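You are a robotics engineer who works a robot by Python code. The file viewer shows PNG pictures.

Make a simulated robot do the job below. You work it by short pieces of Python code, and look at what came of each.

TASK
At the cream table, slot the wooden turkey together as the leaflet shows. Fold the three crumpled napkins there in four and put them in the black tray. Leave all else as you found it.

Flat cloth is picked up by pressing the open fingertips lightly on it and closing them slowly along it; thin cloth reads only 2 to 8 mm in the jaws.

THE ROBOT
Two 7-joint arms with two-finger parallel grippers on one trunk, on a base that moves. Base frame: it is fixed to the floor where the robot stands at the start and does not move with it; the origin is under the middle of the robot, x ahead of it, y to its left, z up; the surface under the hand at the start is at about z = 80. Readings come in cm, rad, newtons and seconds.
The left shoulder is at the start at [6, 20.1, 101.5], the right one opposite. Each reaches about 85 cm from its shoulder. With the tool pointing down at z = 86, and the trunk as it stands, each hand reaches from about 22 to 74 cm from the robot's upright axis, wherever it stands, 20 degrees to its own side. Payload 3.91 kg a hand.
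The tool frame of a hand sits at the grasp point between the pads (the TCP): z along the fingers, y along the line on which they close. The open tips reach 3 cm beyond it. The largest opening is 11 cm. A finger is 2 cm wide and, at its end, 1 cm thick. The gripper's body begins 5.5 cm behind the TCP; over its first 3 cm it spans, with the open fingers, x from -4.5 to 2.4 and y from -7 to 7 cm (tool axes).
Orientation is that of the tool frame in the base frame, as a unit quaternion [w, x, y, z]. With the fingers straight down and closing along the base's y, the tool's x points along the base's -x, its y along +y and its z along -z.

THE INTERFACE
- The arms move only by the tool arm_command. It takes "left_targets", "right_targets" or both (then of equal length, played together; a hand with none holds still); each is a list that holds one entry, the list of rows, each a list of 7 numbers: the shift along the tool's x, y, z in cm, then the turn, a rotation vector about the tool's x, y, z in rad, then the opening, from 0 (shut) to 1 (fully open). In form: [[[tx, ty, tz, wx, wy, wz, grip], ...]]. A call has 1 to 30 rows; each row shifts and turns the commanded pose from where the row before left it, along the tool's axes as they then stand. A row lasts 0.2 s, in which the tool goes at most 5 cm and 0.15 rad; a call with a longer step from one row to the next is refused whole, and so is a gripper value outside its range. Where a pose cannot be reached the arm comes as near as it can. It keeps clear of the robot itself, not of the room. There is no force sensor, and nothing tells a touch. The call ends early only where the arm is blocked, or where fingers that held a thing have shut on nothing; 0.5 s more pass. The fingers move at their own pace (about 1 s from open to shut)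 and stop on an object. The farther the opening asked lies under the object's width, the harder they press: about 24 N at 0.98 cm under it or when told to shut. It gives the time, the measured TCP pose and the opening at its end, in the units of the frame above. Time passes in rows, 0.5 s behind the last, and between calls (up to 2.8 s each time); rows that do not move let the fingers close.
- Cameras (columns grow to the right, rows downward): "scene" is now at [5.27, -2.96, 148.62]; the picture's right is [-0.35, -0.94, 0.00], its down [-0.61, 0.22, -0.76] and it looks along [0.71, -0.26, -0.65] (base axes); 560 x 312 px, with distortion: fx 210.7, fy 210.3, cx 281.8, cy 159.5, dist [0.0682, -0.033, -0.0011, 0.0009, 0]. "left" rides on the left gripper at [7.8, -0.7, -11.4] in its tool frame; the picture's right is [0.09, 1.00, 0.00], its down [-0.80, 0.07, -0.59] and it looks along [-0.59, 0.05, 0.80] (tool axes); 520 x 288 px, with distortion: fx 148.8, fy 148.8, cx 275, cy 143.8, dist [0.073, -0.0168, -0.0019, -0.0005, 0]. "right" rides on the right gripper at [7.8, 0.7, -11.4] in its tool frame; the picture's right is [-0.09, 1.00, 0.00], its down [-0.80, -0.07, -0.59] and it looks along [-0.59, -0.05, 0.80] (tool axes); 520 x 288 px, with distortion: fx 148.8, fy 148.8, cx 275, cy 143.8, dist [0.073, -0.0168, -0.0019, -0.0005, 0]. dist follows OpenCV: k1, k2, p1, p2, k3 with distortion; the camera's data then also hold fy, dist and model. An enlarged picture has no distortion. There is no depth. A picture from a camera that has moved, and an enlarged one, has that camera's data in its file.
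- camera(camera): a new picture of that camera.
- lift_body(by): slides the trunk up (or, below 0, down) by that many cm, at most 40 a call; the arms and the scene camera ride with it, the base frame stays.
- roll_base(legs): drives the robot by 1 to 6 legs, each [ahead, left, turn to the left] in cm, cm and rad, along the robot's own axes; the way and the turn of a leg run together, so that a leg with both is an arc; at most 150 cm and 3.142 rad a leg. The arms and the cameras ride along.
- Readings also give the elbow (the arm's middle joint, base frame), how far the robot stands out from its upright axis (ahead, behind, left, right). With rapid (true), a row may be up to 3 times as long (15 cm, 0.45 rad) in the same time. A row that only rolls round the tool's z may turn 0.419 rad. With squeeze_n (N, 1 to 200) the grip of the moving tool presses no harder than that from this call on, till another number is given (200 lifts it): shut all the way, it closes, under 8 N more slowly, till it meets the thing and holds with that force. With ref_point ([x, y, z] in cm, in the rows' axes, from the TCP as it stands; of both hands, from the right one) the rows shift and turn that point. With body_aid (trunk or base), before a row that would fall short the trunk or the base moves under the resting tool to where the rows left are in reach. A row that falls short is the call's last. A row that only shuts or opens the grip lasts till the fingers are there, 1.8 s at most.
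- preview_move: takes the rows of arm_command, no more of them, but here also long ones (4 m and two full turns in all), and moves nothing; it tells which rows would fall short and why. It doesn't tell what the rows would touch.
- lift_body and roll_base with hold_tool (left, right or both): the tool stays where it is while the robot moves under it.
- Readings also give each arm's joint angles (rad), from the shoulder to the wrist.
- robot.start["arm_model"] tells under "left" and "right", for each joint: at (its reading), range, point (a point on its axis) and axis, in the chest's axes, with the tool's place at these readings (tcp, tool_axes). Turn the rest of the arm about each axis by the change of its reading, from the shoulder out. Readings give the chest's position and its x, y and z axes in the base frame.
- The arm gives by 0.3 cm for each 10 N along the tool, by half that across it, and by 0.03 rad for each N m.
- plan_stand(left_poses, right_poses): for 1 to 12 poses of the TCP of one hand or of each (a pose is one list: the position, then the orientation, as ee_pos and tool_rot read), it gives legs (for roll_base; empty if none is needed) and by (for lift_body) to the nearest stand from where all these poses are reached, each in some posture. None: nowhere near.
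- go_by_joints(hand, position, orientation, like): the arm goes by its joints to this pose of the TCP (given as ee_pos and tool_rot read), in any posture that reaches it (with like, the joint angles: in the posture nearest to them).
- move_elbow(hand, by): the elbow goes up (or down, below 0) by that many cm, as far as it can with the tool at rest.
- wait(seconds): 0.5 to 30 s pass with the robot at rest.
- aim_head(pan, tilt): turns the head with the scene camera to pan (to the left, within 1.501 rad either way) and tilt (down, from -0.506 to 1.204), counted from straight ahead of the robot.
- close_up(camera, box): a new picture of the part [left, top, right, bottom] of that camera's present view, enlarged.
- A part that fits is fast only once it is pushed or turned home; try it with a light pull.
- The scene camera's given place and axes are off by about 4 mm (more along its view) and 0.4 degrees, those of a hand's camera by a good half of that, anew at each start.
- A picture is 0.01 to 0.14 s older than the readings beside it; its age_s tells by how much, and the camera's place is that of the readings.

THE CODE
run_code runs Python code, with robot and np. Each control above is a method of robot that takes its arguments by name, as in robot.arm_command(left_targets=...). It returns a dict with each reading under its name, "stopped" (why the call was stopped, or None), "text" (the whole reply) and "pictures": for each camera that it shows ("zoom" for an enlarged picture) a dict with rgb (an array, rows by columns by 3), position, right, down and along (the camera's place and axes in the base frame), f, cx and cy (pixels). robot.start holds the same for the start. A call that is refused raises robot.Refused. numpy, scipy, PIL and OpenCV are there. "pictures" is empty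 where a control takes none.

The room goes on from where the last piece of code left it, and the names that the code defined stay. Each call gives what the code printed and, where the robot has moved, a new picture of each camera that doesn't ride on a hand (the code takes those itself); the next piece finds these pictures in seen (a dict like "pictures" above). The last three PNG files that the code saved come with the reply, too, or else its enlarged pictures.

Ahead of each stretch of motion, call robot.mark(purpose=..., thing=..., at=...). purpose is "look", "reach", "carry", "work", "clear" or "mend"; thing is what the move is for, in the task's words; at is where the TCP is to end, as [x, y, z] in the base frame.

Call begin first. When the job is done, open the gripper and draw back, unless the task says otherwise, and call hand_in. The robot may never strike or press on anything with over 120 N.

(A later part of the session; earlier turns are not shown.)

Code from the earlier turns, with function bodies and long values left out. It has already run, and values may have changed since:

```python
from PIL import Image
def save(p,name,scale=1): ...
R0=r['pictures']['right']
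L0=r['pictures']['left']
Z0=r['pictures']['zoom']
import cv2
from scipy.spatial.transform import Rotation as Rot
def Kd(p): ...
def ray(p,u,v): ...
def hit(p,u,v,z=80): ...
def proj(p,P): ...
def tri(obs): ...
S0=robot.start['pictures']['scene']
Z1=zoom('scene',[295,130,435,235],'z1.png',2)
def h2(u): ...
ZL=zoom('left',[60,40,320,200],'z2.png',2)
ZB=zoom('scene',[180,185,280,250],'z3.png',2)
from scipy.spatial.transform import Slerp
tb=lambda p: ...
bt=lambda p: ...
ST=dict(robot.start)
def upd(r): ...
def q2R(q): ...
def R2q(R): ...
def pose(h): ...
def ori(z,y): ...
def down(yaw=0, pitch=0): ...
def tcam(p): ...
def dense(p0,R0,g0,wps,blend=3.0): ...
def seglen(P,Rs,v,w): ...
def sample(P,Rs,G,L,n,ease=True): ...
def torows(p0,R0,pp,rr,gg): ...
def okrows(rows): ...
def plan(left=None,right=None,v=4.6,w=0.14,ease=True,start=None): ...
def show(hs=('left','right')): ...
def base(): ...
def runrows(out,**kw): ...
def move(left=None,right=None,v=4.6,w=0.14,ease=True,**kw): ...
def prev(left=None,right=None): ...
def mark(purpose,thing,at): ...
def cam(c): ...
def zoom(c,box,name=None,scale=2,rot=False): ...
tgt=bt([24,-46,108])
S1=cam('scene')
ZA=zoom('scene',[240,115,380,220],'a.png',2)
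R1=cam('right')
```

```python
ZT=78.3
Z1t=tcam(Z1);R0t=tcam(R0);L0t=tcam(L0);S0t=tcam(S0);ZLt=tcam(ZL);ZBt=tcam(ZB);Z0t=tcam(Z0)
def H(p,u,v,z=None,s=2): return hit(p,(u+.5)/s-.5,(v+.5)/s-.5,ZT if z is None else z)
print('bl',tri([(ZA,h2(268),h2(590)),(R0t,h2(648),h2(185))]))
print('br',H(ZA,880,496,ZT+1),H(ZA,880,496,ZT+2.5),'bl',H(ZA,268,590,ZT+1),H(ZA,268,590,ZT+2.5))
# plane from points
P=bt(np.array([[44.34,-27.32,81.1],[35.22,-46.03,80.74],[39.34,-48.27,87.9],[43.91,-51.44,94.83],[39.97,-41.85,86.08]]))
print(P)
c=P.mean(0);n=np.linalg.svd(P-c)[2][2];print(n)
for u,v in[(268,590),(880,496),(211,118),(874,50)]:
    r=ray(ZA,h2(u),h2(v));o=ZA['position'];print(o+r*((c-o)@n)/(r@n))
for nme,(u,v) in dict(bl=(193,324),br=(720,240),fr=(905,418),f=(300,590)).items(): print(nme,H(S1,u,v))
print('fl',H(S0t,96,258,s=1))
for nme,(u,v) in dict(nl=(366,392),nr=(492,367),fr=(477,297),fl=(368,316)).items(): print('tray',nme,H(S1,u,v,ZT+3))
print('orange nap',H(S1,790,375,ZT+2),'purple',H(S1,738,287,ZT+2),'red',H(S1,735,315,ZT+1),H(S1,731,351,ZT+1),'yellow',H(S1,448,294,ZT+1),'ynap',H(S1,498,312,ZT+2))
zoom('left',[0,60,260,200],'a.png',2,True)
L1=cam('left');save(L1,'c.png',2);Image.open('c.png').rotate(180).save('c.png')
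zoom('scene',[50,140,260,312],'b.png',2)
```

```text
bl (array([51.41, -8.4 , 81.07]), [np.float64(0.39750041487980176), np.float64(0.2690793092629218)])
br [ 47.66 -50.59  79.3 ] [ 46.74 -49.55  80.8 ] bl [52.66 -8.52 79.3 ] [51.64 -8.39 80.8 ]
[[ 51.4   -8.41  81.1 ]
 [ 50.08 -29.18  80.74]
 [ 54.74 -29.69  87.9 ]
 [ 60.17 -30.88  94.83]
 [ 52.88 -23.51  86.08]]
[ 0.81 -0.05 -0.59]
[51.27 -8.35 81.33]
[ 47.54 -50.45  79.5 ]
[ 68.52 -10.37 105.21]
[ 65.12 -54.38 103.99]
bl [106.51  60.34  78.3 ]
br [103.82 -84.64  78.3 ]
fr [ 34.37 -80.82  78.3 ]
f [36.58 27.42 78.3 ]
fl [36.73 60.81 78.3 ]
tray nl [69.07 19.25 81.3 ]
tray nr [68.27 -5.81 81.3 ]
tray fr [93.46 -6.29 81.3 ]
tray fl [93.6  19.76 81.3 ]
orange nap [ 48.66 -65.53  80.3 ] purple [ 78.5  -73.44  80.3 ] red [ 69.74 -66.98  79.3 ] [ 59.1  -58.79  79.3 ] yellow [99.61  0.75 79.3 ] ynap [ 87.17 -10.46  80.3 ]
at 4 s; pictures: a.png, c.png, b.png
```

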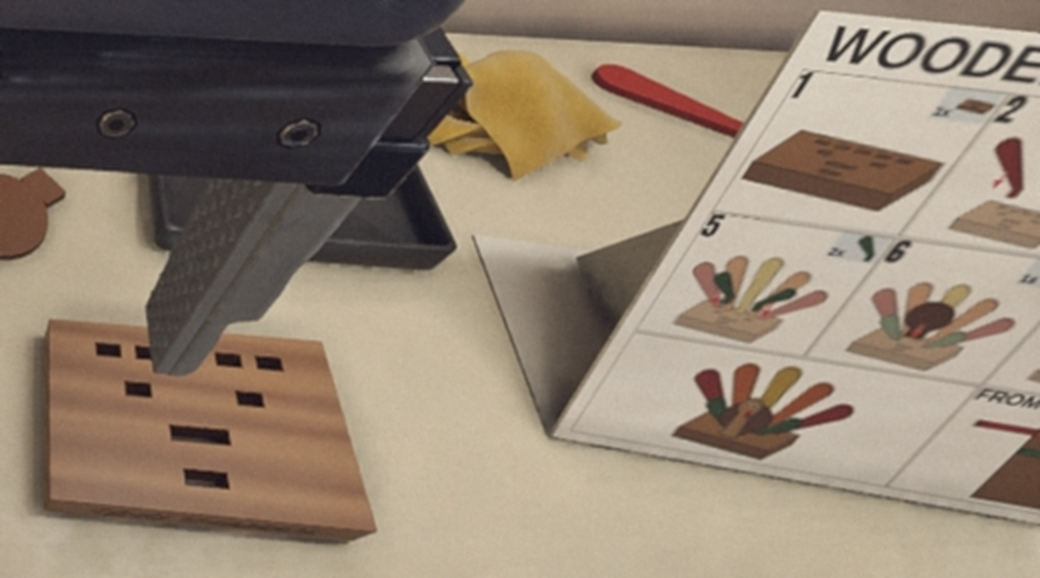

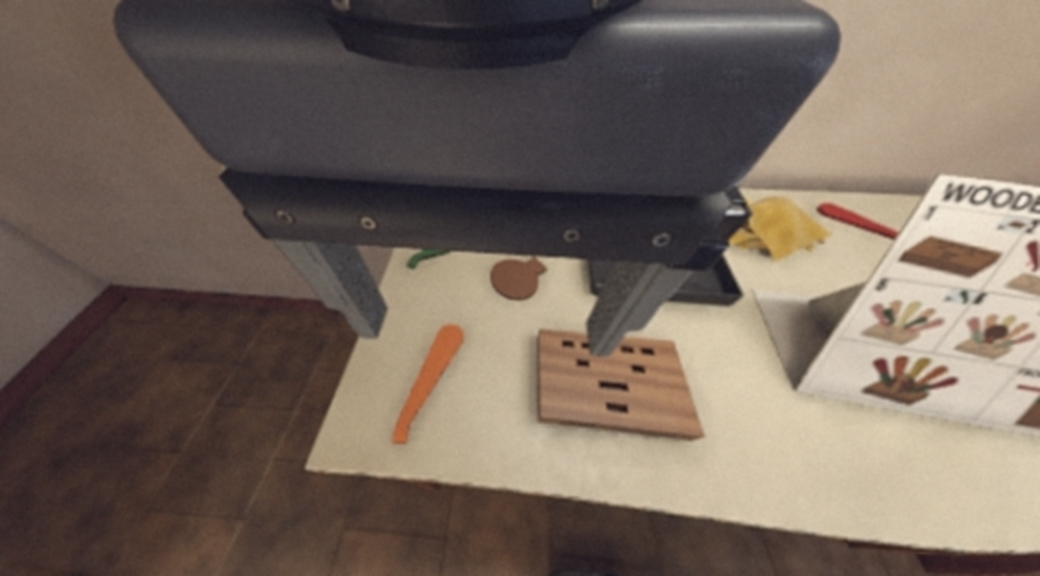

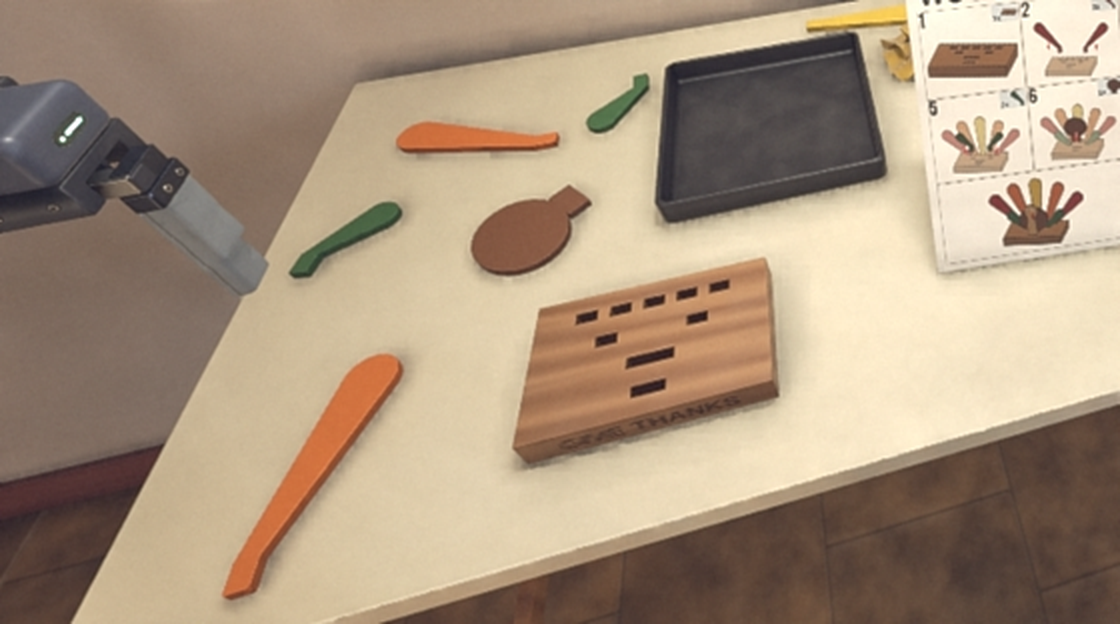

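```python
def ortho(p,x0,x1,y0,y1,z,res=20,grid=5,name=None):
    # picture up = +X, picture right = -Y
    xs=np.arange(x1,x0,-1/res);ys=np.arange(y1,y0,-1/res)
    X,Y=np.meshgrid(xs,ys,indexing='ij')
    P=np.stack([X,Y,np.full_like(X,z)],-1).reshape(-1,3)
    uv=fproj(p,P).reshape(len(xs),len(ys),2).astype(np.float32)
    im=cv2.remap(p['rgb'],uv[...,0],uv[...,1],cv2.INTER_CUBIC)
    if grid: im=gridon(im,x0,x1,y0,y1,res,grid)
    if name: Image.fromarray(im).save(name)
    return im
def gridon(im,x0,x1,y0,y1,res,grid):
    im=im.copy();ov=im.copy()
    for x in np.arange(np.ceil(x0/grid)*grid,x1,grid):
        r=int(round((x1-x)*res));cv2.line(ov,(0,r),(im.shape[1],r),(0,90,255),1)
    for y in np.arange(np.ceil(y0/grid)*grid,y1,grid):
        c=int(round((y1-y)*res));cv2.line(ov,(c,0),(c,im.shape[0]),(0,90,255),1)
    im=cv2.addWeighted(ov,.35,im,.65,0)
    for x in np.arange(np.ceil(x0/grid)*grid,x1,grid):
        r=int(round((x1-x)*res));cv2.putText(im,'%g'%x,(2,r-2),0,.4,(0,0,255),1)
    for y in np.arange(np.ceil(y0/grid)*grid,y1,grid):
        c=int(round((y1-y)*res));cv2.putText(im,'%g'%y,(c+2,12),0,.4,(0,0,255),1)
    return im
def fproj(p,P):
    P=np.asarray(P,float)-p['position']
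    z=P@p['along'];x=P@p['right']/z;y=P@p['down']/z
    k1,k2,p1,p2,k3=p.get('dist',np.zeros(5));r2=x*x+y*y
    f=1+k1*r2+k2*r2*r2+k3*r2**3
    xd=x*f+2*p1*x*y+p2*(r2+2*x*x);yd=y*f+p1*(r2+2*y*y)+2*p2*x*y
    uv=np.stack([p['f']*xd+p['cx'],p.get('fy',p['f'])*yd+p['cy']],-1)
    uv[(z<=0)|(r2>5)]=-100
    return uv
def zoomat(c,p,pts,name=None,margin=4,rot=False,scale=2):
    uv=fproj(p,np.array(pts,float));h,w=p['rgb'].shape[:2]
    a=uv.min(0)-margin;b=uv.max(0)+margin
    mw,mh=w/6,h/6
    ctr=(a+b)/2;sz=np.maximum(b-a,[mw,mh]);a=ctr-sz/2;b=ctr+sz/2
    box=[max(0,a[0]),max(0,a[1]),min(w,b[0]+1),min(h,b[1]+1)]
    return zoom(c,box,name,scale,rot)
def mosaic(c,p,x0,x1,y0,y1,z,res=20,grid=5,name=None,nx=2,ny=2):
    rows=[];xe=np.linspace(x1,x0,nx+1);ye=np.linspace(y1,y0,ny+1)
    xe=x1-np.round((x1-xe)*res)/res;ye=y1-np.round((y1-ye)*res)/res
    for i in range(nx):
        row=[]
        for j in range(ny):
            q=zoomat(c,p,[[x,y,z] for x in xe[i:i+2] for y in ye[j:j+2]])
            row.append(ortho(q,xe[i+1]+1e-6,xe[i],ye[j+1]+1e-6,ye[j],z,res,0))
        rows.append(np.hstack(row))
    im=np.vstack(rows)
    if grid: im=gridon(im,x0,x1,y0,y1,res,grid)
    if name: Image.fromarray(im).save(name)
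    return im
M0=mosaic('scene',S1,35,105,-10,62,ZT+1,res=14,name='a.png',nx=4,ny=3)
q=zoom('left',[35,165,165,215],'b.png',2,True)
ortho(q,65,108,-60,10,ZT+1,res=14,name='c.png');
```

```text
at 4 s; pictures: a.png, b.png, c.png
```

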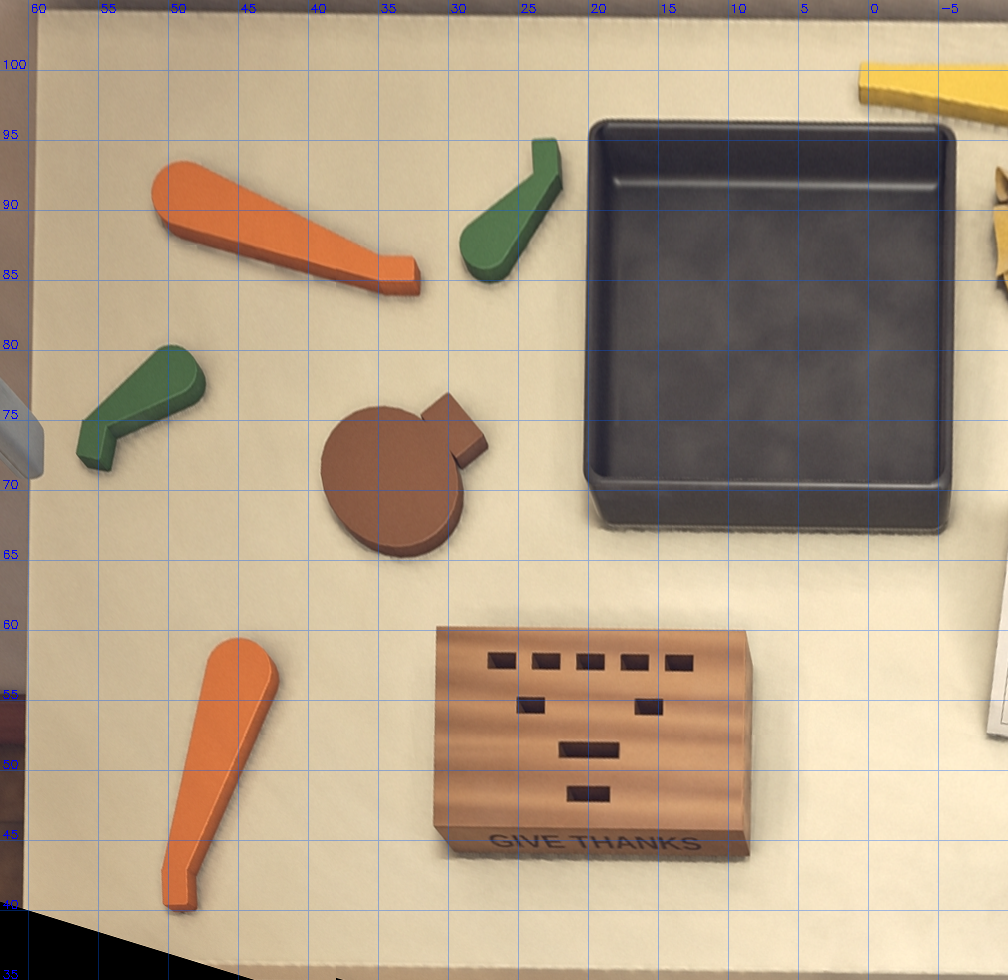

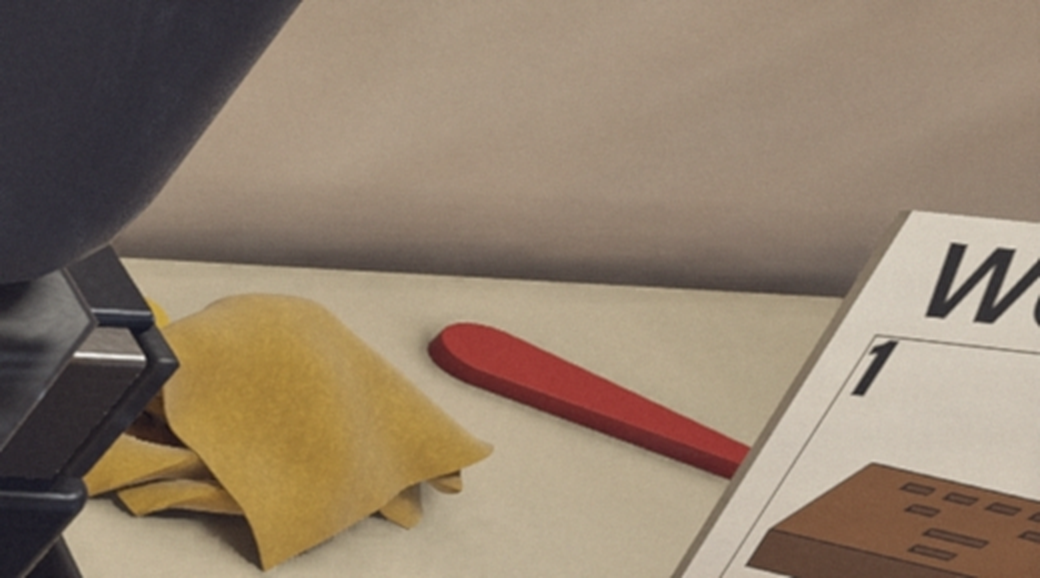

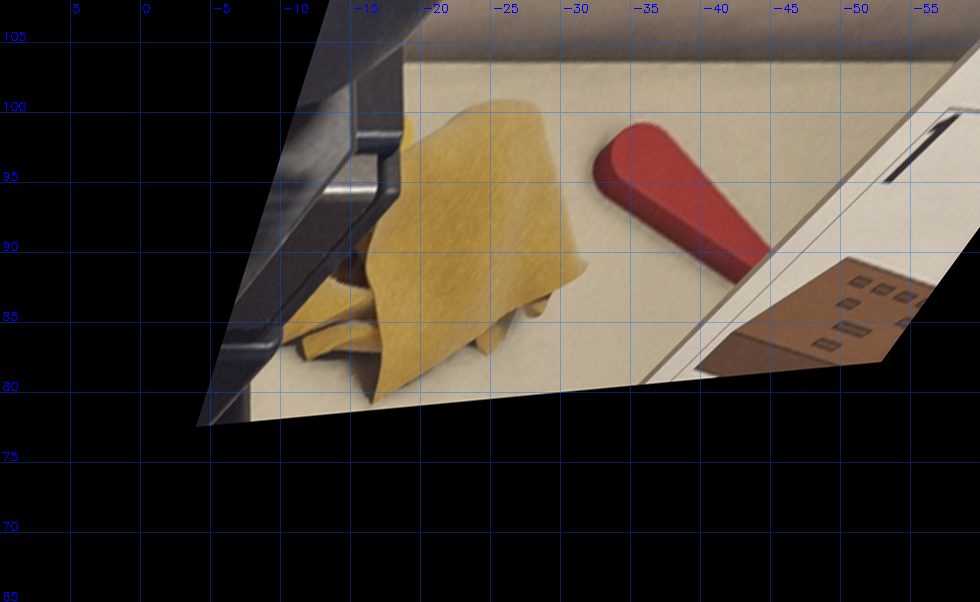

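```python
def Hr(p,u,v,z):
    h,w=p['rgb'].shape[:2];return H(p,2*w-1-u,2*h-1-v,z)
print('right foot',H(S1,760,560,0),Hr(R1,572,430,0),'green foot',H(S1,817,557,0),Hr(R1,630,440,0))
print('left foot',Hr(R1,185,468,0))
print('room corner',Hr(L1,110,290,0),Hr(L1,0,440,0))
for z in(15,25,35): print(z,Hr(R1,360,499,z),Hr(R1,410,545,z),Hr(R1,250,513,z),Hr(R1,190,565,z))
print('green corner',Hr(R1,805,352,78))
zoom('right',[200,0,520,130],'a.png',2,True)
zoom('left',[130,0,390,100],'b.png',2,True)
zoom('scene',[250,200,560,312],'c.png',2);
```

```text
right foot [ 37.44 -77.67   0.  ] [ 37.33 -77.27   0.  ] green foot [ 33.14 -95.53   0.  ] [ 32.93 -96.7    0.  ]
left foot [38.64 53.49  0.  ]
room corner [106.23 229.41   0.  ] [ 40.46 215.15   0.  ]
15 [22.95 -9.85 15.  ] [ 12.15 -24.48  15.  ] [23.13 18.73 15.  ] [14.2  29.17 15.  ]
25 [ 22.32 -13.25  25.  ] [ 12.56 -26.48  25.  ] [22.49 12.59 25.  ] [14.41 22.03 25.  ]
35 [ 21.7  -16.65  35.  ] [ 12.96 -28.48  35.  ] [21.84  6.45 35.  ] [14.62 14.89 35.  ]
green corner [ 31.69 -91.53  78.  ]
at 4 s; pictures: a.png, b.png, c.png
```

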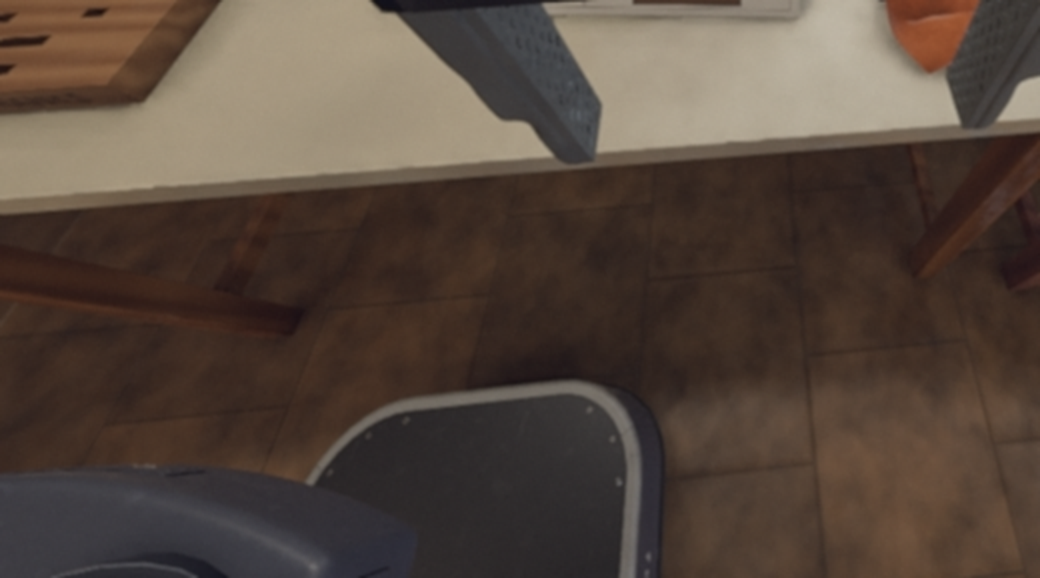

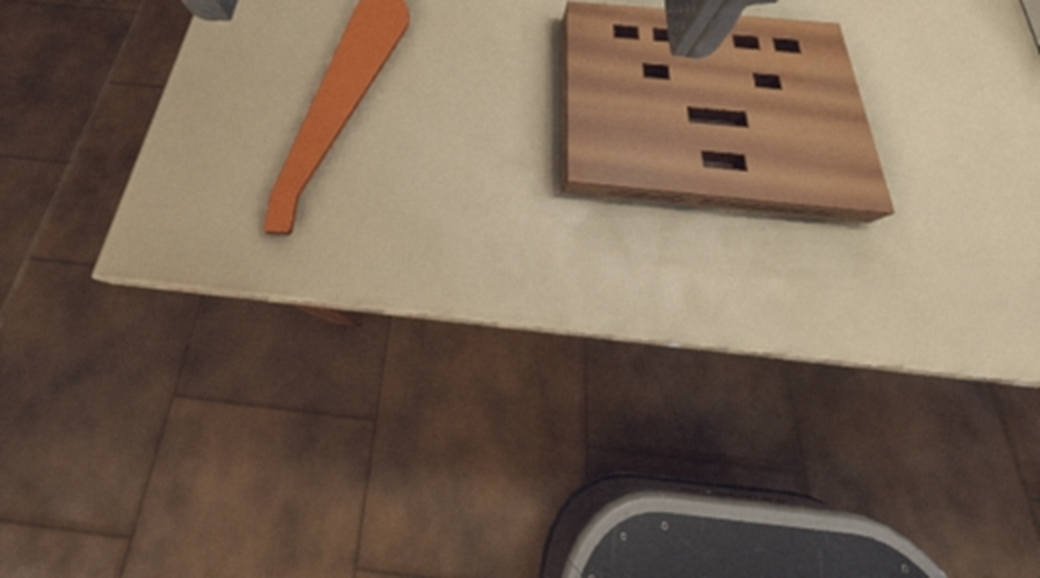

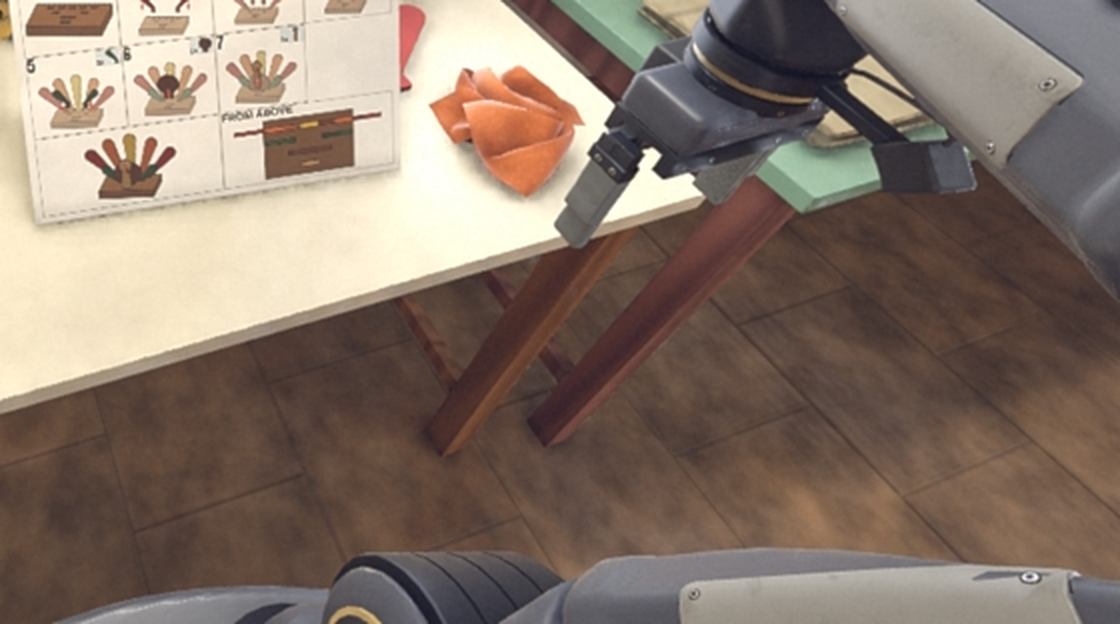

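```python
AM=robot.start['arm_model']
def fk(h,q):
    m=AM[h];R=np.eye(3);t=np.zeros(3);pts=[];axs=[]
    for i in range(7):
        p=R@np.array(m['point'][i])+t;a=R@np.array(m['axis'][i]);a/=np.linalg.norm(a);pts.append(p);axs.append(a)
        Ri=Rot.from_rotvec(a*(q[i]-m['at'][i])).as_matrix();R=Ri@R;t=Ri@(t-p)+p
    return R@np.array(m['tcp'])+t,Rot.from_matrix(R@np.array(m['tool_axes']).T),np.array(pts),np.array(axs)
def chest(stand=None):
    if stand is None:
        b=base();stand=(b[0],b[1],np.degrees(b[2]),ST['chest position'][2])
    Rc=Rot.from_euler('z',stand[2],degrees=True)
    return np.array([stand[0],stand[1],stand[3]])+Rc.apply([0.28,0,0]),Rc
def ik(h,p,R,q0,stand=None,it=60,qref=None,kn=0.0):
    c,Rc=chest(stand);p=Rc.inv().apply(np.array(p)-c);R=Rc.inv()*R
    q=np.array(q0,float);rg=np.array(AM[h]['range'])
    for k in range(it):
        t,Rt,pts,axs=fk(h,q)
        e=np.r_[(p-t)/30,(R*Rt.inv()).as_rotvec()]
        if np.linalg.norm(e)<1e-4 and kn==0: break
        J=np.vstack([np.cross(axs,t-pts).T/30,axs.T])
        Jp=J.T@np.linalg.inv(J@J.T+1e-3*np.eye(6));dq=Jp@e
        if kn and k<it-8: dq+=(np.eye(7)-Jp@J)@(kn*(np.array(qref)-q))
        dq*=min(1,0.3/np.abs(dq).max());q=np.clip(q+dq,rg[:,0]+.03,rg[:,1]-.03)
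    t,Rt,pts,axs=fk(h,q)
    return q,np.linalg.norm(p-t),(R*Rt.inv()).magnitude(),Rc.apply(pts)+c
def segd(a,b,c,d):
    s=np.linspace(0,1,25)[:,None];A=a+s*(b-a);B=c+np.linspace(0,1,45)[:,None]*(d-c)
    return np.linalg.norm(A[:,None]-B[None],axis=2).min()
LEAF=(np.array([68.5,-10,105.2]),np.array([65.1,-54.4,104.5]))
def simpath(h,wps,stand=None,q0=None,p0=None,R0=None,verbose=True):
    q=np.array(ST[h+'_joint angles'] if q0 is None else q0)
    if p0 is None:
        c,Rc=chest(stand);t,Rt,_,_=fk(h,q);p0=Rc.apply(t)+c;R0=Rc*Rt
    for w in wps:
        P,Rs,G=dense(p0,R0,1,[w]);L=seglen(P,Rs,5,.15);pp,rr,_=sample(P,Rs,G,L,int(L.sum())+1,False)
        we=0;dl=99;rg=np.array(AM[h]['range']);mg=9
        for i in range(len(pp)):
            q,e,er,pts=ik(h,pp[i],rr[i],q,stand,it=15);we=max(we,e+er*10)
            dl=min(dl,segd(pts[3],pts[5],*LEAF),segd(pts[5],pp[i],*LEAF));mg=min(mg,(q-rg[:,0]).min(),(rg[:,1]-q).min())
        p0,R0=P[-1],Rs[-1]
        if verbose: print(h,np.round(p0,1),'err %.2f'%we,'q',q,'elb',pts[3].round(0),'wr',pts[5].round(0),'leaf %.1f margin %.2f'%(dl,mg))
    return q
def edge(bang,alpha,flip=False):
    # edge grip on a lying part whose blade points at bang (deg); alpha>0: fingers point toward the tab end; camera on the tab side unless flip
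    R=down(bang,-alpha)
    return R*Rot.from_euler('z',np.pi) if flip else R
for h in('left','right'):
    c,Rc=chest();t,Rt,pts,_=fk(h,ST[h+'_joint angles']);print(Rc.apply(t)+c,pose(h)[0],Rc.apply(pts[3])+c)
Rr=edge(49,-30,True);print(Rr.as_matrix())
st1=(15,-40,45,114.6)
c1=np.array([93,-40,78.6]);tcp=c1-3*Rr.apply([0,0,1])
q=simpath('right',[([66,-48,120],down(-40,0)),([70,-48,120],Rr),([85,-45,108],Rr),(tcp+[0,0,10],Rr),(tcp,Rr)],st1)
```

```text
[ 40.8   36.88 115.33] [ 40.54  37.   115.24] [ 10.18  31.76 133.  ]
[ 24.25 -45.97 108.1 ] [ 24.15 -45.92 108.  ] [ -2.15 -29.9  132.75]
[[ 0.57  0.75  0.33]
 [ 0.65 -0.66  0.38]
 [ 0.5   0.   -0.87]]
right [ 66. -48. 120.] err 0.00 q [ 0.3  -0.13 -0.12  1.76 -0.34  1.38  1.11] elb [ 38. -60. 147.] wr [ 66. -48. 141.] leaf 15.4 margin 0.58
right [ 70. -48. 120.] err 0.00 q [ 0.51 -0.25 -0.18  1.89  0.1   0.91  2.24] elb [ 34. -60. 147.] wr [ 63. -56. 138.] leaf 15.4 margin 0.65
right [ 85. -45. 108.] err 0.00 q [ 0.56  0.34 -0.26  1.56  0.39  0.7   1.98] elb [ 52. -55. 143.] wr [ 78. -53. 126.] leaf 14.8 margin 0.81
right [ 92.  -41.1  91.2] err 0.00 q [ 0.68  0.83 -0.14  1.29  0.54  0.5   1.83] elb [ 63. -52. 131.] wr [ 85. -49. 109.] leaf 17.0 margin 1.08
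right [ 92.  -41.1  81.2] err 0.00 q [ 0.79  1.05 -0.04  1.18  0.58  0.39  1.7 ] elb [ 66. -53. 123.] wr [ 85. -49.  99.] leaf 12.1 margin 1.00
at 4 s; pictures: none, as the robot has not moved
```

```python
mark('reach','red feather',tcp)
upd(robot.lift_body(by=13))
Rh=Rot.from_euler('z',-45,degrees=True)*Rr
Rmid=Slerp([0,1],Rot.concatenate([down(0),down(-170)]))(0.5)
move(right=[([29,-45,120.5],down(-88,-15)),([33.2,-44.5,120],Rh,0.6)])
show();print(ST['chest position'],ST['stands out'])
R2=cam('right');save(R2,'a.png',2)
```

```text
left p [ 40.54  36.98 128.23] z [-0. -0. -1.] y [-0.01  1.   -0.  ] gap 10.99 q [0.03, 0.119, -0.096, 1.312, -0.337, 1.665, -0.162] elb [  9.84  31.83 146.  ]
right p [ 33.04 -44.55 120.13] z [ 0.5   0.04 -0.87] y [ 0.07 -1.   -0.  ] gap 6.72 q [0.487, -0.257, -0.206, 1.887, 0.086, 0.92, 2.248] elb [ -1.54 -27.55 146.6 ]
[0.09, -0.04, 114.46] [45.0, 29.0, 44.0, 51.0]
at 12 s; pictures: scene, a.png
```

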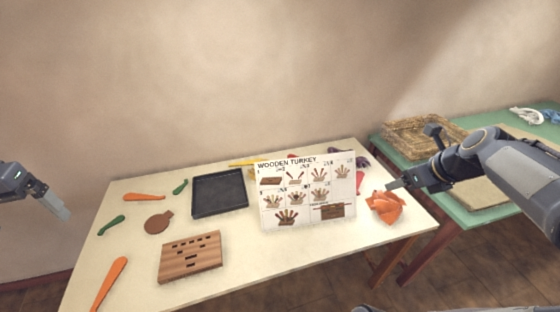

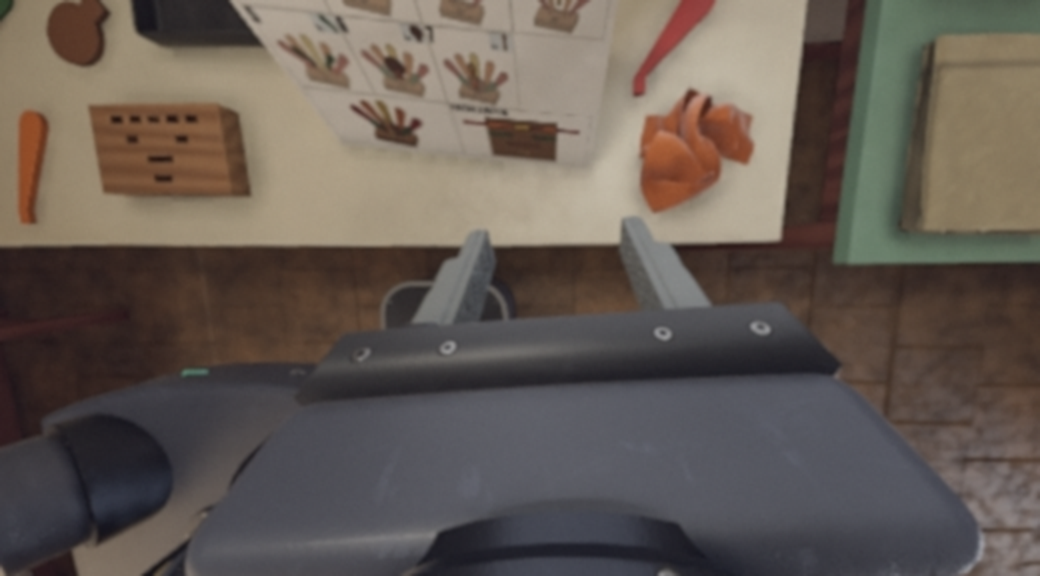

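```python
def hitp(p,u,v,ax,val,s=2):
    r=ray(p,(u+.5)/s-.5,(v+.5)/s-.5);o=p['position'];return o+r*(val-o[ax])/r[ax]
print(R2['position'],R2['along'])
for uv in[(195,372),(260,364),(300,368),(330,345),(350,331),(400,326)]: print(uv,hitp(R2,*uv,1,0),hitp(R2,*uv,1,-8))
print(fproj(R2,[[10,0,78],[14,0,78],[18,0,78],[10,-10,78],[14,-10,78]])*2)
zoom('right',[60,120,280,240],'a.png')
S2=cam('scene')
zoom('scene',[225,135,375,185],'b.png');
```

```text
[ 34.07 -45.29 133.91] [-0.12  0.04 -0.99]
(195, 372) [19.58 -0.   98.4 ] [ 22.14  -8.   104.67]
(260, 364) [17.7   0.   90.86] [20.59 -8.   98.47]
(300, 368) [14.56  0.   84.59] [18.01 -8.   93.3 ]
(330, 345) [16.5   0.   77.96] [19.6  -8.   87.84]
(350, 331) [17.81  0.   72.52] [20.68 -8.   83.36]
(400, 326) [14.25  0.   53.92] [17.75 -8.   68.05]
[[331.98 376.92]
 [330.36 357.07]
 [328.62 336.97]
 [383.76 376.55]
 [382.54 356.76]]
at 12 s; pictures: a.png, b.png
```

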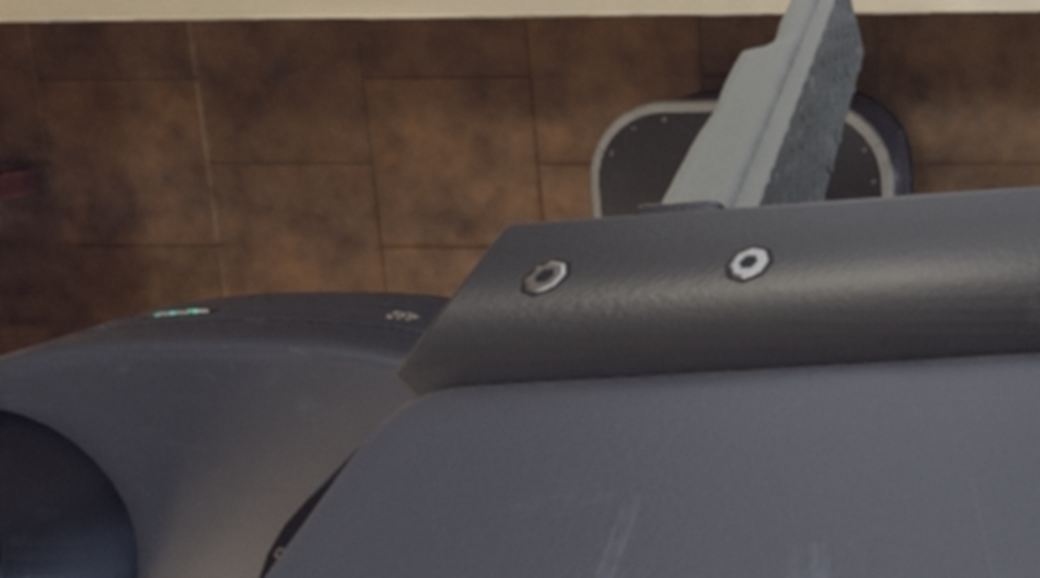

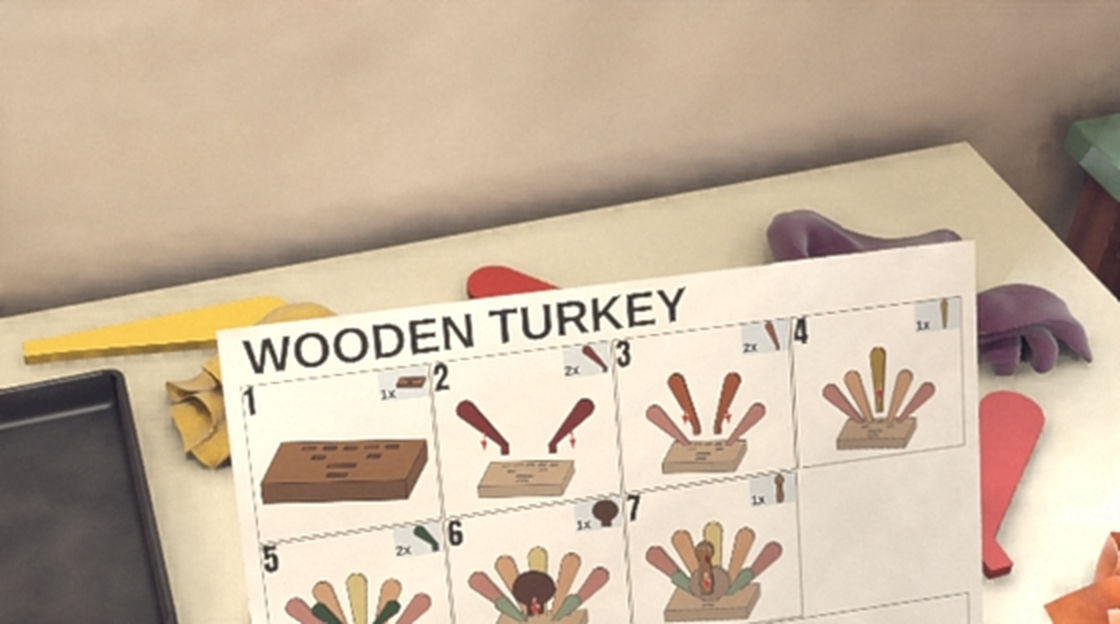

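```python
def leg(b,t):
    th=np.radians(t[2])-b[2];d=Rot.from_euler('z',-b[2]).apply([t[0]-b[0],t[1]-b[1],0])[:2]
    if abs(th)>1e-4:
        V=np.array([[np.sin(th),-(1-np.cos(th))],[1-np.cos(th),np.sin(th)]])/th;d=np.linalg.solve(V,d)
    return [float(d[0]),float(d[1]),float(th)]
def drive(*ts,**kw):
    b=base();legs=[]
    for t in ts:
        legs.append(leg(b,t));b=np.array([t[0],t[1],np.radians(t[2])])
    r=upd(robot.roll_base(legs=legs,**kw));b=base();print('base',b[:2],np.degrees(b[2]).round(1),r['stopped']);return r
drive((14,-40,45))
show()
R3=cam('right');save(R3,'a.png',2)
ortho(zoom('right',[130,0,420,130]),68,108,-85,-5,ZT+1,res=13,name='b.png');
```

```text
base [ 14.34 -40.04] 45.6 None
left p [ 16.49  14.79 128.24] z [-0. -0. -1.] y [-0.71  0.7   0.  ] gap 10.99 q [0.03, 0.119, -0.096, 1.312, -0.337, 1.665, -0.162] elb [ -1.46 -10.65 146.  ]
right p [ 69.04 -48.02 120.1 ] z [ 0.33  0.38 -0.87] y [ 0.76 -0.65 -0.  ] gap 6.72 q [0.489, -0.257, -0.208, 1.888, 0.086, 0.918, 2.246] elb [ 32.66 -60.53 146.6 ]
at 15 s; pictures: scene, a.png, b.png
```

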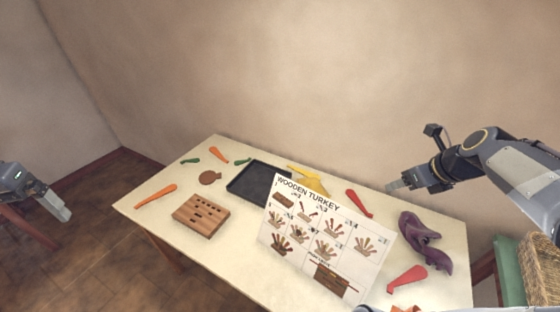

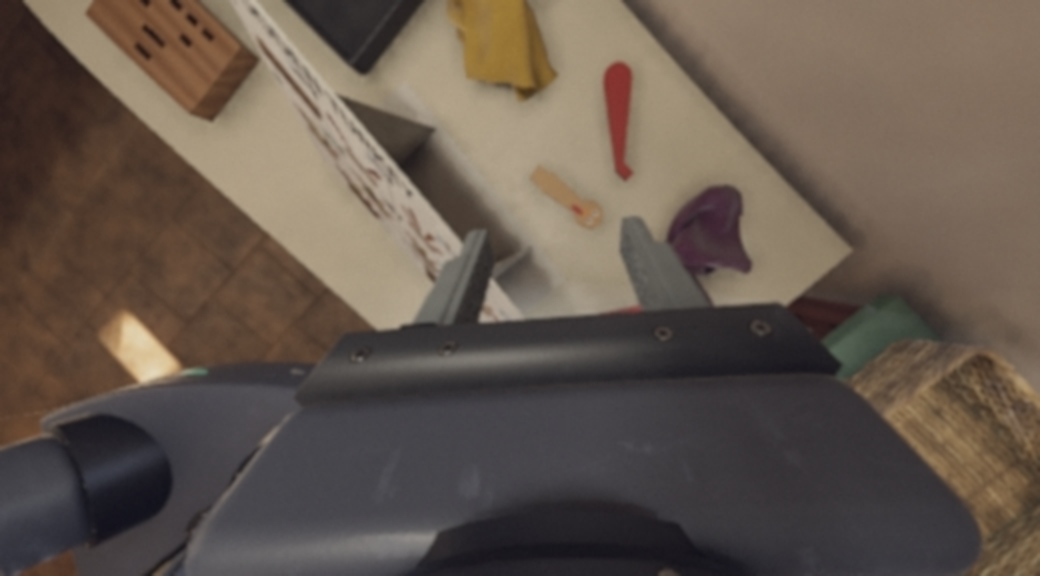

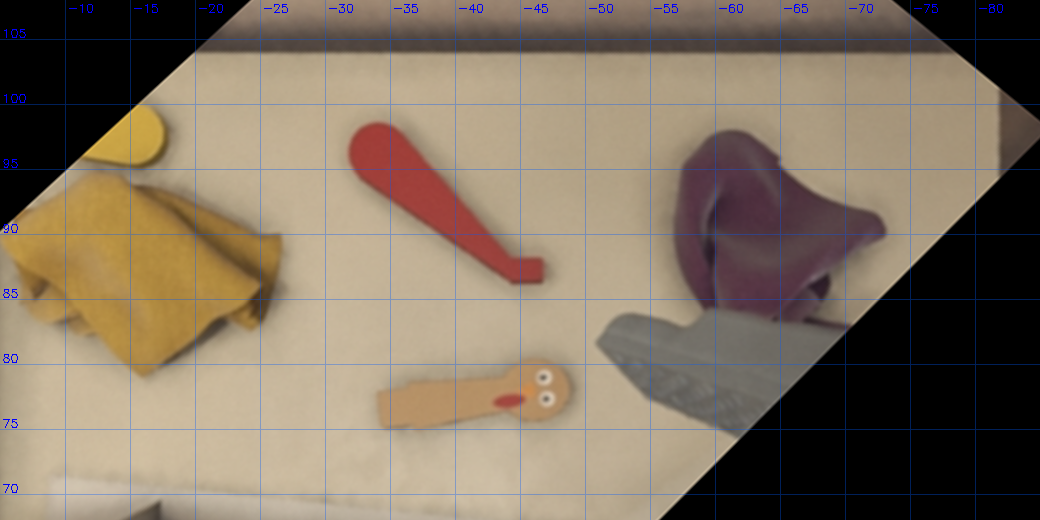

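```python
Zr3=zoomat('right',R3,[[85,-48,79],[100,-30,79],[73,-50,79],[73,-32,79]],'a.png')
S3=cam('scene');Zs3=zoomat('scene',S3,[[85,-48,79],[100,-30,79],[85,-30,79],[100,-48,79]],'b.png')
def grasp_tcp(c,R,zt,clear=0.15,thick=1.0):
    # c: xy of the contact; lowest fingertip corner 'clear' above the table; finger axis through c at 0.7 of the thickness
    z=R.apply([0,0,1]);x=R.apply([1,0,0])
    ztip=zt+clear+1.0*abs(x[2])
    c3=np.array([c[0],c[1],zt+0.7*thick]);tip=c3+z*(ztip-c3[2])/z[2]
    return tip-3*z
bang=47.7;b=np.array([np.cos(np.radians(bang)),np.sin(np.radians(bang))])
Rr=edge(bang,-30,True);g=grasp_tcp(np.array([87.2,-44])+10*b,Rr,ZT);print(g)
mark('reach','red feather',g)
move(right=[(g+[-6,-2,26],Rr),(g+[0,0,7],Rr)])
show(['right'])
R4=cam('right');Zr4=zoomat('right',R4,[[85,-48,79],[100,-30,79],[85,-40,79],[100,-38,79]],'c.png')
```

```text
[ 92.94 -37.69  81.55]
right p [ 92.95 -37.76  88.61] z [ 0.34  0.37 -0.86] y [ 0.74 -0.67 -0.  ] gap 6.72 q [0.677, 0.927, -0.08, 1.182, 0.415, 0.464, 1.979] elb [ 63.73 -50.88 127.8 ]
at 19 s; pictures: scene, a.png, b.png, c.png
```

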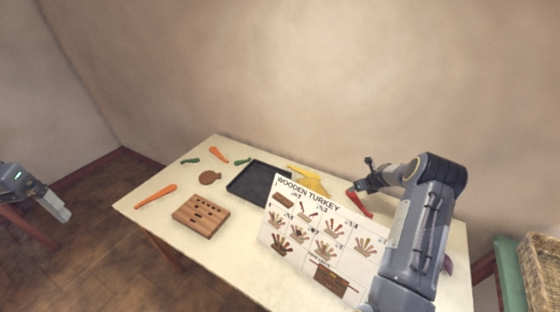

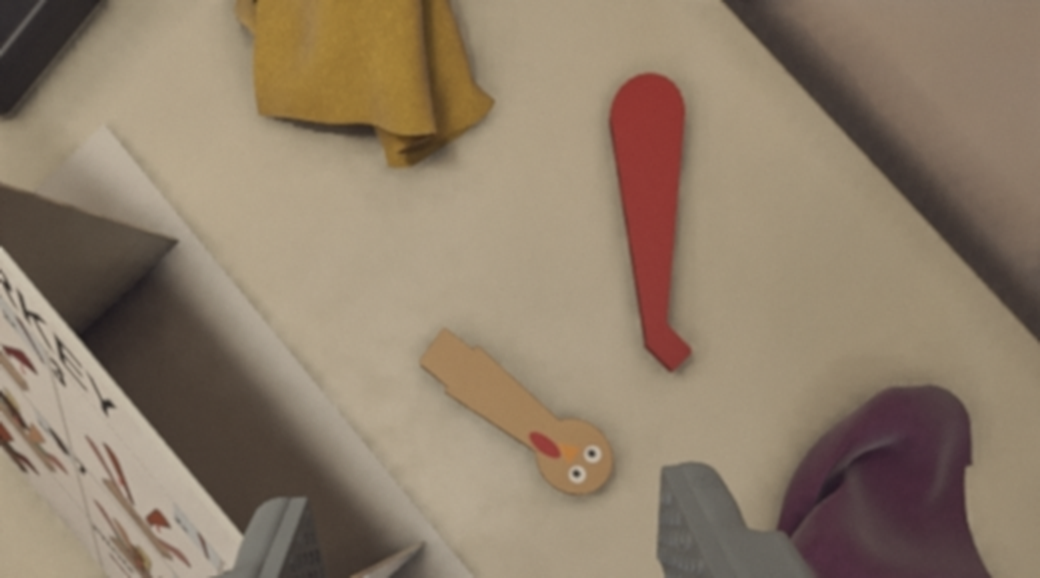

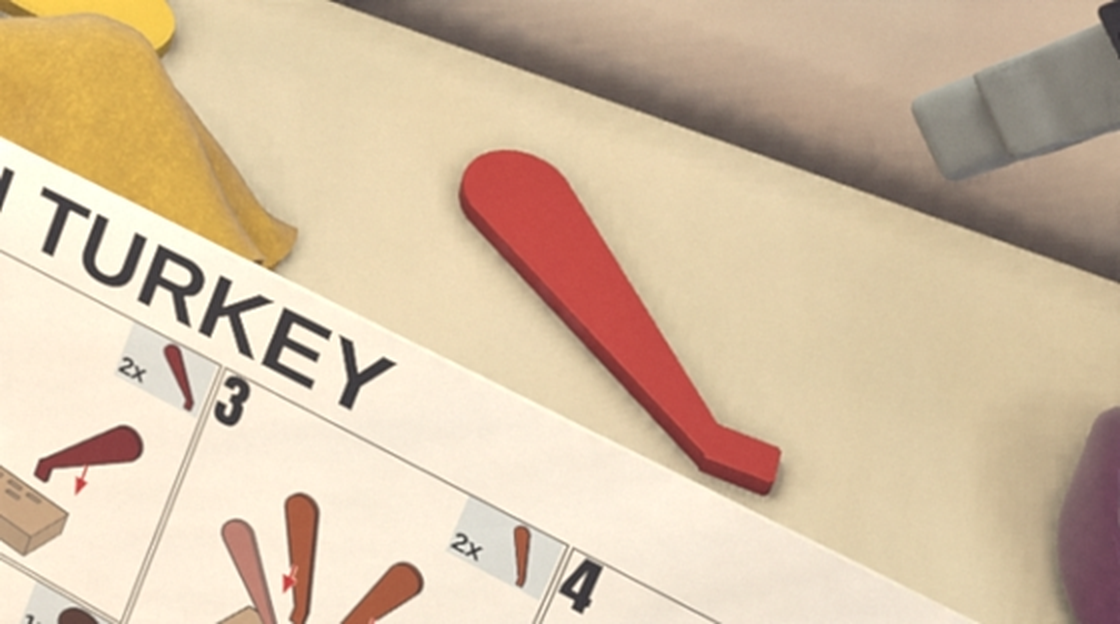

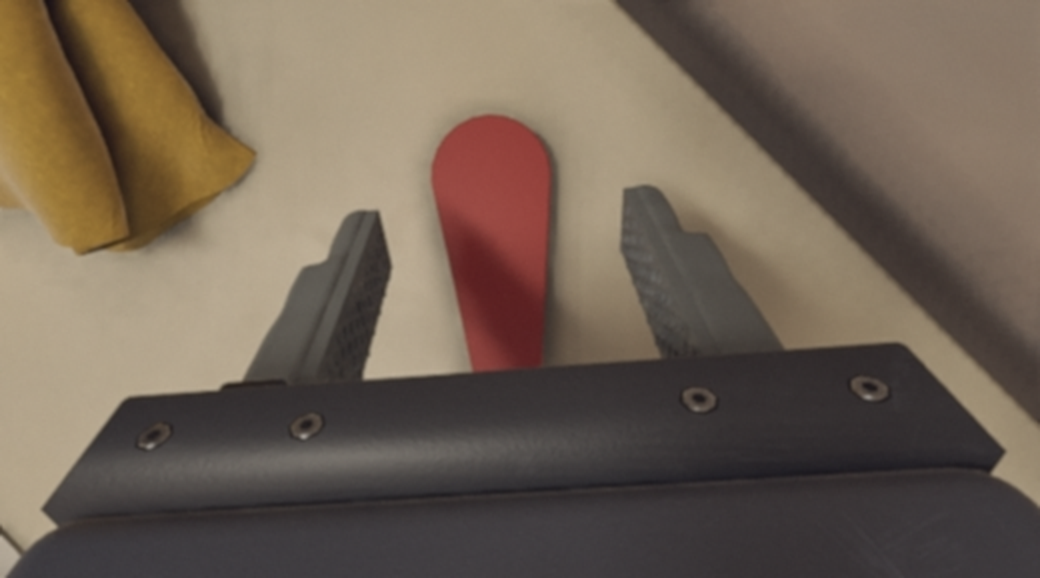

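```python
from scipy.optimize import least_squares
from scipy import ndimage as ndi
def feather(w=1.8,lt=2.4,L=13.4,r=2.25,lam=42,th=1.0):
    a=np.linspace(0,2*np.pi,48,endpoint=False);l=np.radians(lam)
    tab=np.array([[-w/2,-lt],[w/2,-lt],[w/2,0],[-w/2,0]])
    bl=np.vstack([[[-w/2,0],[w/2,0]],np.c_[L*np.sin(l)+r*np.cos(a),L*np.cos(l)+r*np.sin(a)]])
    return [prism(tab,th),prism(bl,th)]
def prism(P,th): return np.vstack([np.c_[P,np.full(len(P),s*th/2)] for s in(1,-1)])
def sil(p,pieces,t,R):
    out=[]
    for V in pieces:
        uv=fproj(p,R.apply(V)+t);idx=cv2.convexHull(uv.astype(np.float32),returnPoints=False)[:,0];out.append(uv[idx])
    return out
def sdf(polys,pts):
    best=None
    for Q in polys:
        A=Q;B=np.roll(Q,-1,0);E=B-A;l2=(E**2).sum(1)+1e-12
        D=pts[:,None]-A[None];s=np.clip((D*E).sum(2)/l2,0,1)
        d=np.linalg.norm(D-s[...,None]*E,axis=2).min(1)
        cr=E[None,:,0]*D[...,1]-E[None,:,1]*D[...,0]
        ins=(cr>=-1e-9).all(1)|(cr<=1e-9).all(1);d=np.where(ins,-d,d)
        best=d if best is None else np.minimum(best,d)
    return best
def score(rgb,col):
    a=cv2.GaussianBlur(rgb.astype(np.float32),(0,0),0.7);R,G,B=a[...,0],a[...,1],a[...,2];S=R+G+B+30
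    return {'red':(R-G)/S,'orange':(R-G)/S,'green':(G-R)/S,'yellow':(G-B)/S,'brown':(R-G)/S,'tan':(R-G)/S}[col]
def edgepts(p,col,polys,band=8,step=3,minc=0.04):
    # search along the model's normals for the strongest fall of the colour score
    sc=score(p['rgb'],col);h,w=sc.shape;P=[];N=[]
    for Q in polys:
        c=Q.mean(0);Qc=np.vstack([Q,Q[:1]]);s=np.r_[0,np.cumsum(np.linalg.norm(np.diff(Qc,axis=0),axis=1))]
        ss=np.arange(0.5,s[-1],step);i=np.clip(np.searchsorted(s,ss)-1,0,len(Q)-1)
        pt=np.c_[np.interp(ss,s,Qc[:,0]),np.interp(ss,s,Qc[:,1])];e=Qc[i+1]-Qc[i];n=np.c_[e[:,1],-e[:,0]];n/=np.linalg.norm(n,axis=1)[:,None]+1e-9
        n*=np.sign(((pt-c)*n).sum(1))[:,None];P.append(pt);N.append(n)
    P=np.vstack(P);N=np.vstack(N);k=(sdf(polys,P+N*1.0)>0.5)&(P[:,0]>3)&(P[:,1]>3)&(P[:,0]<w-4)&(P[:,1]<h-4);P=P[k];N=N[k]
    if len(P)==0: return np.zeros((0,2))
    ts=np.arange(-band,band+.01,.25);XY=P[:,None]+ts[None,:,None]*N[:,None]
    v=ndi.map_coordinates(sc,[XY[...,1],XY[...,0]],order=1,mode='nearest')
    g=-ndi.gaussian_filter1d(v,3,axis=1,order=1);j=g.argmax(1)
    ja=np.clip(j-12,0,len(ts)-1);jb=np.clip(j+12,0,len(ts)-1);ar=np.arange(len(P))
    ok=(v[ar,ja]-v[ar,jb]>minc)&(j>1)&(j<len(ts)-2)
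    # refine on the plain colour edge
    rgb=cv2.GaussianBlur(p['rgb'].astype(np.float32),(0,0),0.6)
    C=np.stack([ndi.map_coordinates(rgb[...,c],[XY[...,1],XY[...,0]],order=1,mode='nearest') for c in range(3)],-1)
    gc=np.linalg.norm(ndi.gaussian_filter1d(C,2,axis=1,order=1),axis=2);gc=np.where(np.abs(np.arange(len(ts))[None]-j[:,None])<=5,gc,0);j2=gc.argmax(1)
    return XY[ar,j2][ok]
def fit(views,col,build,x0,bands=(14,8,4,3),prior=None,minc=0.04,verbose=True):
    x=np.array(x0,float)
    for band in bands:
        pc,t,R=build(x);E=[edgepts(p,col,sil(p,pc,t,R),band,minc=minc) for p in views]
        def res(x):
            pc,t,R=build(x);r=[sdf(sil(p,pc,t,R),e) for p,e in zip(views,E) if len(e)]
            if prior is not None: r.append(prior(x))
            return np.concatenate(r)
        o=least_squares(res,x,loss='cauchy',f_scale=max(0.5,band/5),diff_step=None,x_scale=1.0);x=o.x
    pc,t,R=build(x)
    if verbose: print('fit',x,[(len(e),round(float(np.median(np.abs(sdf(sil(p,pc,t,R),e)))),2)) for p,e in zip(views,E) if len(e)])
    return x
def overlay(p,items,name,scale=2,rot=False,pts=None):
    im=cv2.resize(p['rgb'],None,fx=scale,fy=scale,interpolation=cv2.INTER_CUBIC)
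    for polys in items:
        for Q in polys: cv2.polylines(im,[np.round(((Q+.5)*scale-.5)*16).astype(np.int32)],True,(0,255,255),1,cv2.LINE_AA,4)
    if pts is not None:
        for q in fproj(p,np.array(pts,float)): cv2.circle(im,tuple(np.round((q+.5)*scale-.5).astype(int).tolist()),2,(0,255,0),-1)
    if rot: im=im[::-1,::-1]
    if name: Image.fromarray(np.ascontiguousarray(im)).save(name)
    return im
def lying(x,y,z,vang):
    # vang: direction (deg) of the part's v axis (opposite to the tab)
    return np.array([x,y,z]),Rot.from_euler('z',vang-90,degrees=True)
def b1(x): return (feather(*x[4:9],th=1.0),*lying(*x[:4]))
x=fit([Zr3,Zr4],'red',b1,[87.2,-44,78.8,90,1.8,2.4,13.4,2.25,42],bands=(20,12,6,3))
def b2(y): return (feather(*x[4:9],th=y[3]),*lying(y[0],y[1],x[2],y[2]))
y=fit([Zs3],'red',b2,[x[0],x[1],x[3],1.0])
overlay(Zr3,[sil(Zr3,*b1(x))],'a.png');overlay(Zr4,[sil(Zr4,*b1(x))],'b.png',pts=[pose('right')[0]+pose('right')[1].apply([a,s*6.72/2,3]) for a in(-1,1) for s in(-1,1)]);overlay(Zs3,[sil(Zs3,*b2(y))],'c.png');xr1=x
```

```text
fit [ 86.97 -44.39  80.08  88.78   1.76   2.4   12.92   2.32  40.24] [(113, 0.27), (99, 0.13)]
fit [ 86.72 -45.4   88.16   0.81] [(164, 0.21)]
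at 19 s; pictures: a.png, b.png, c.png
```

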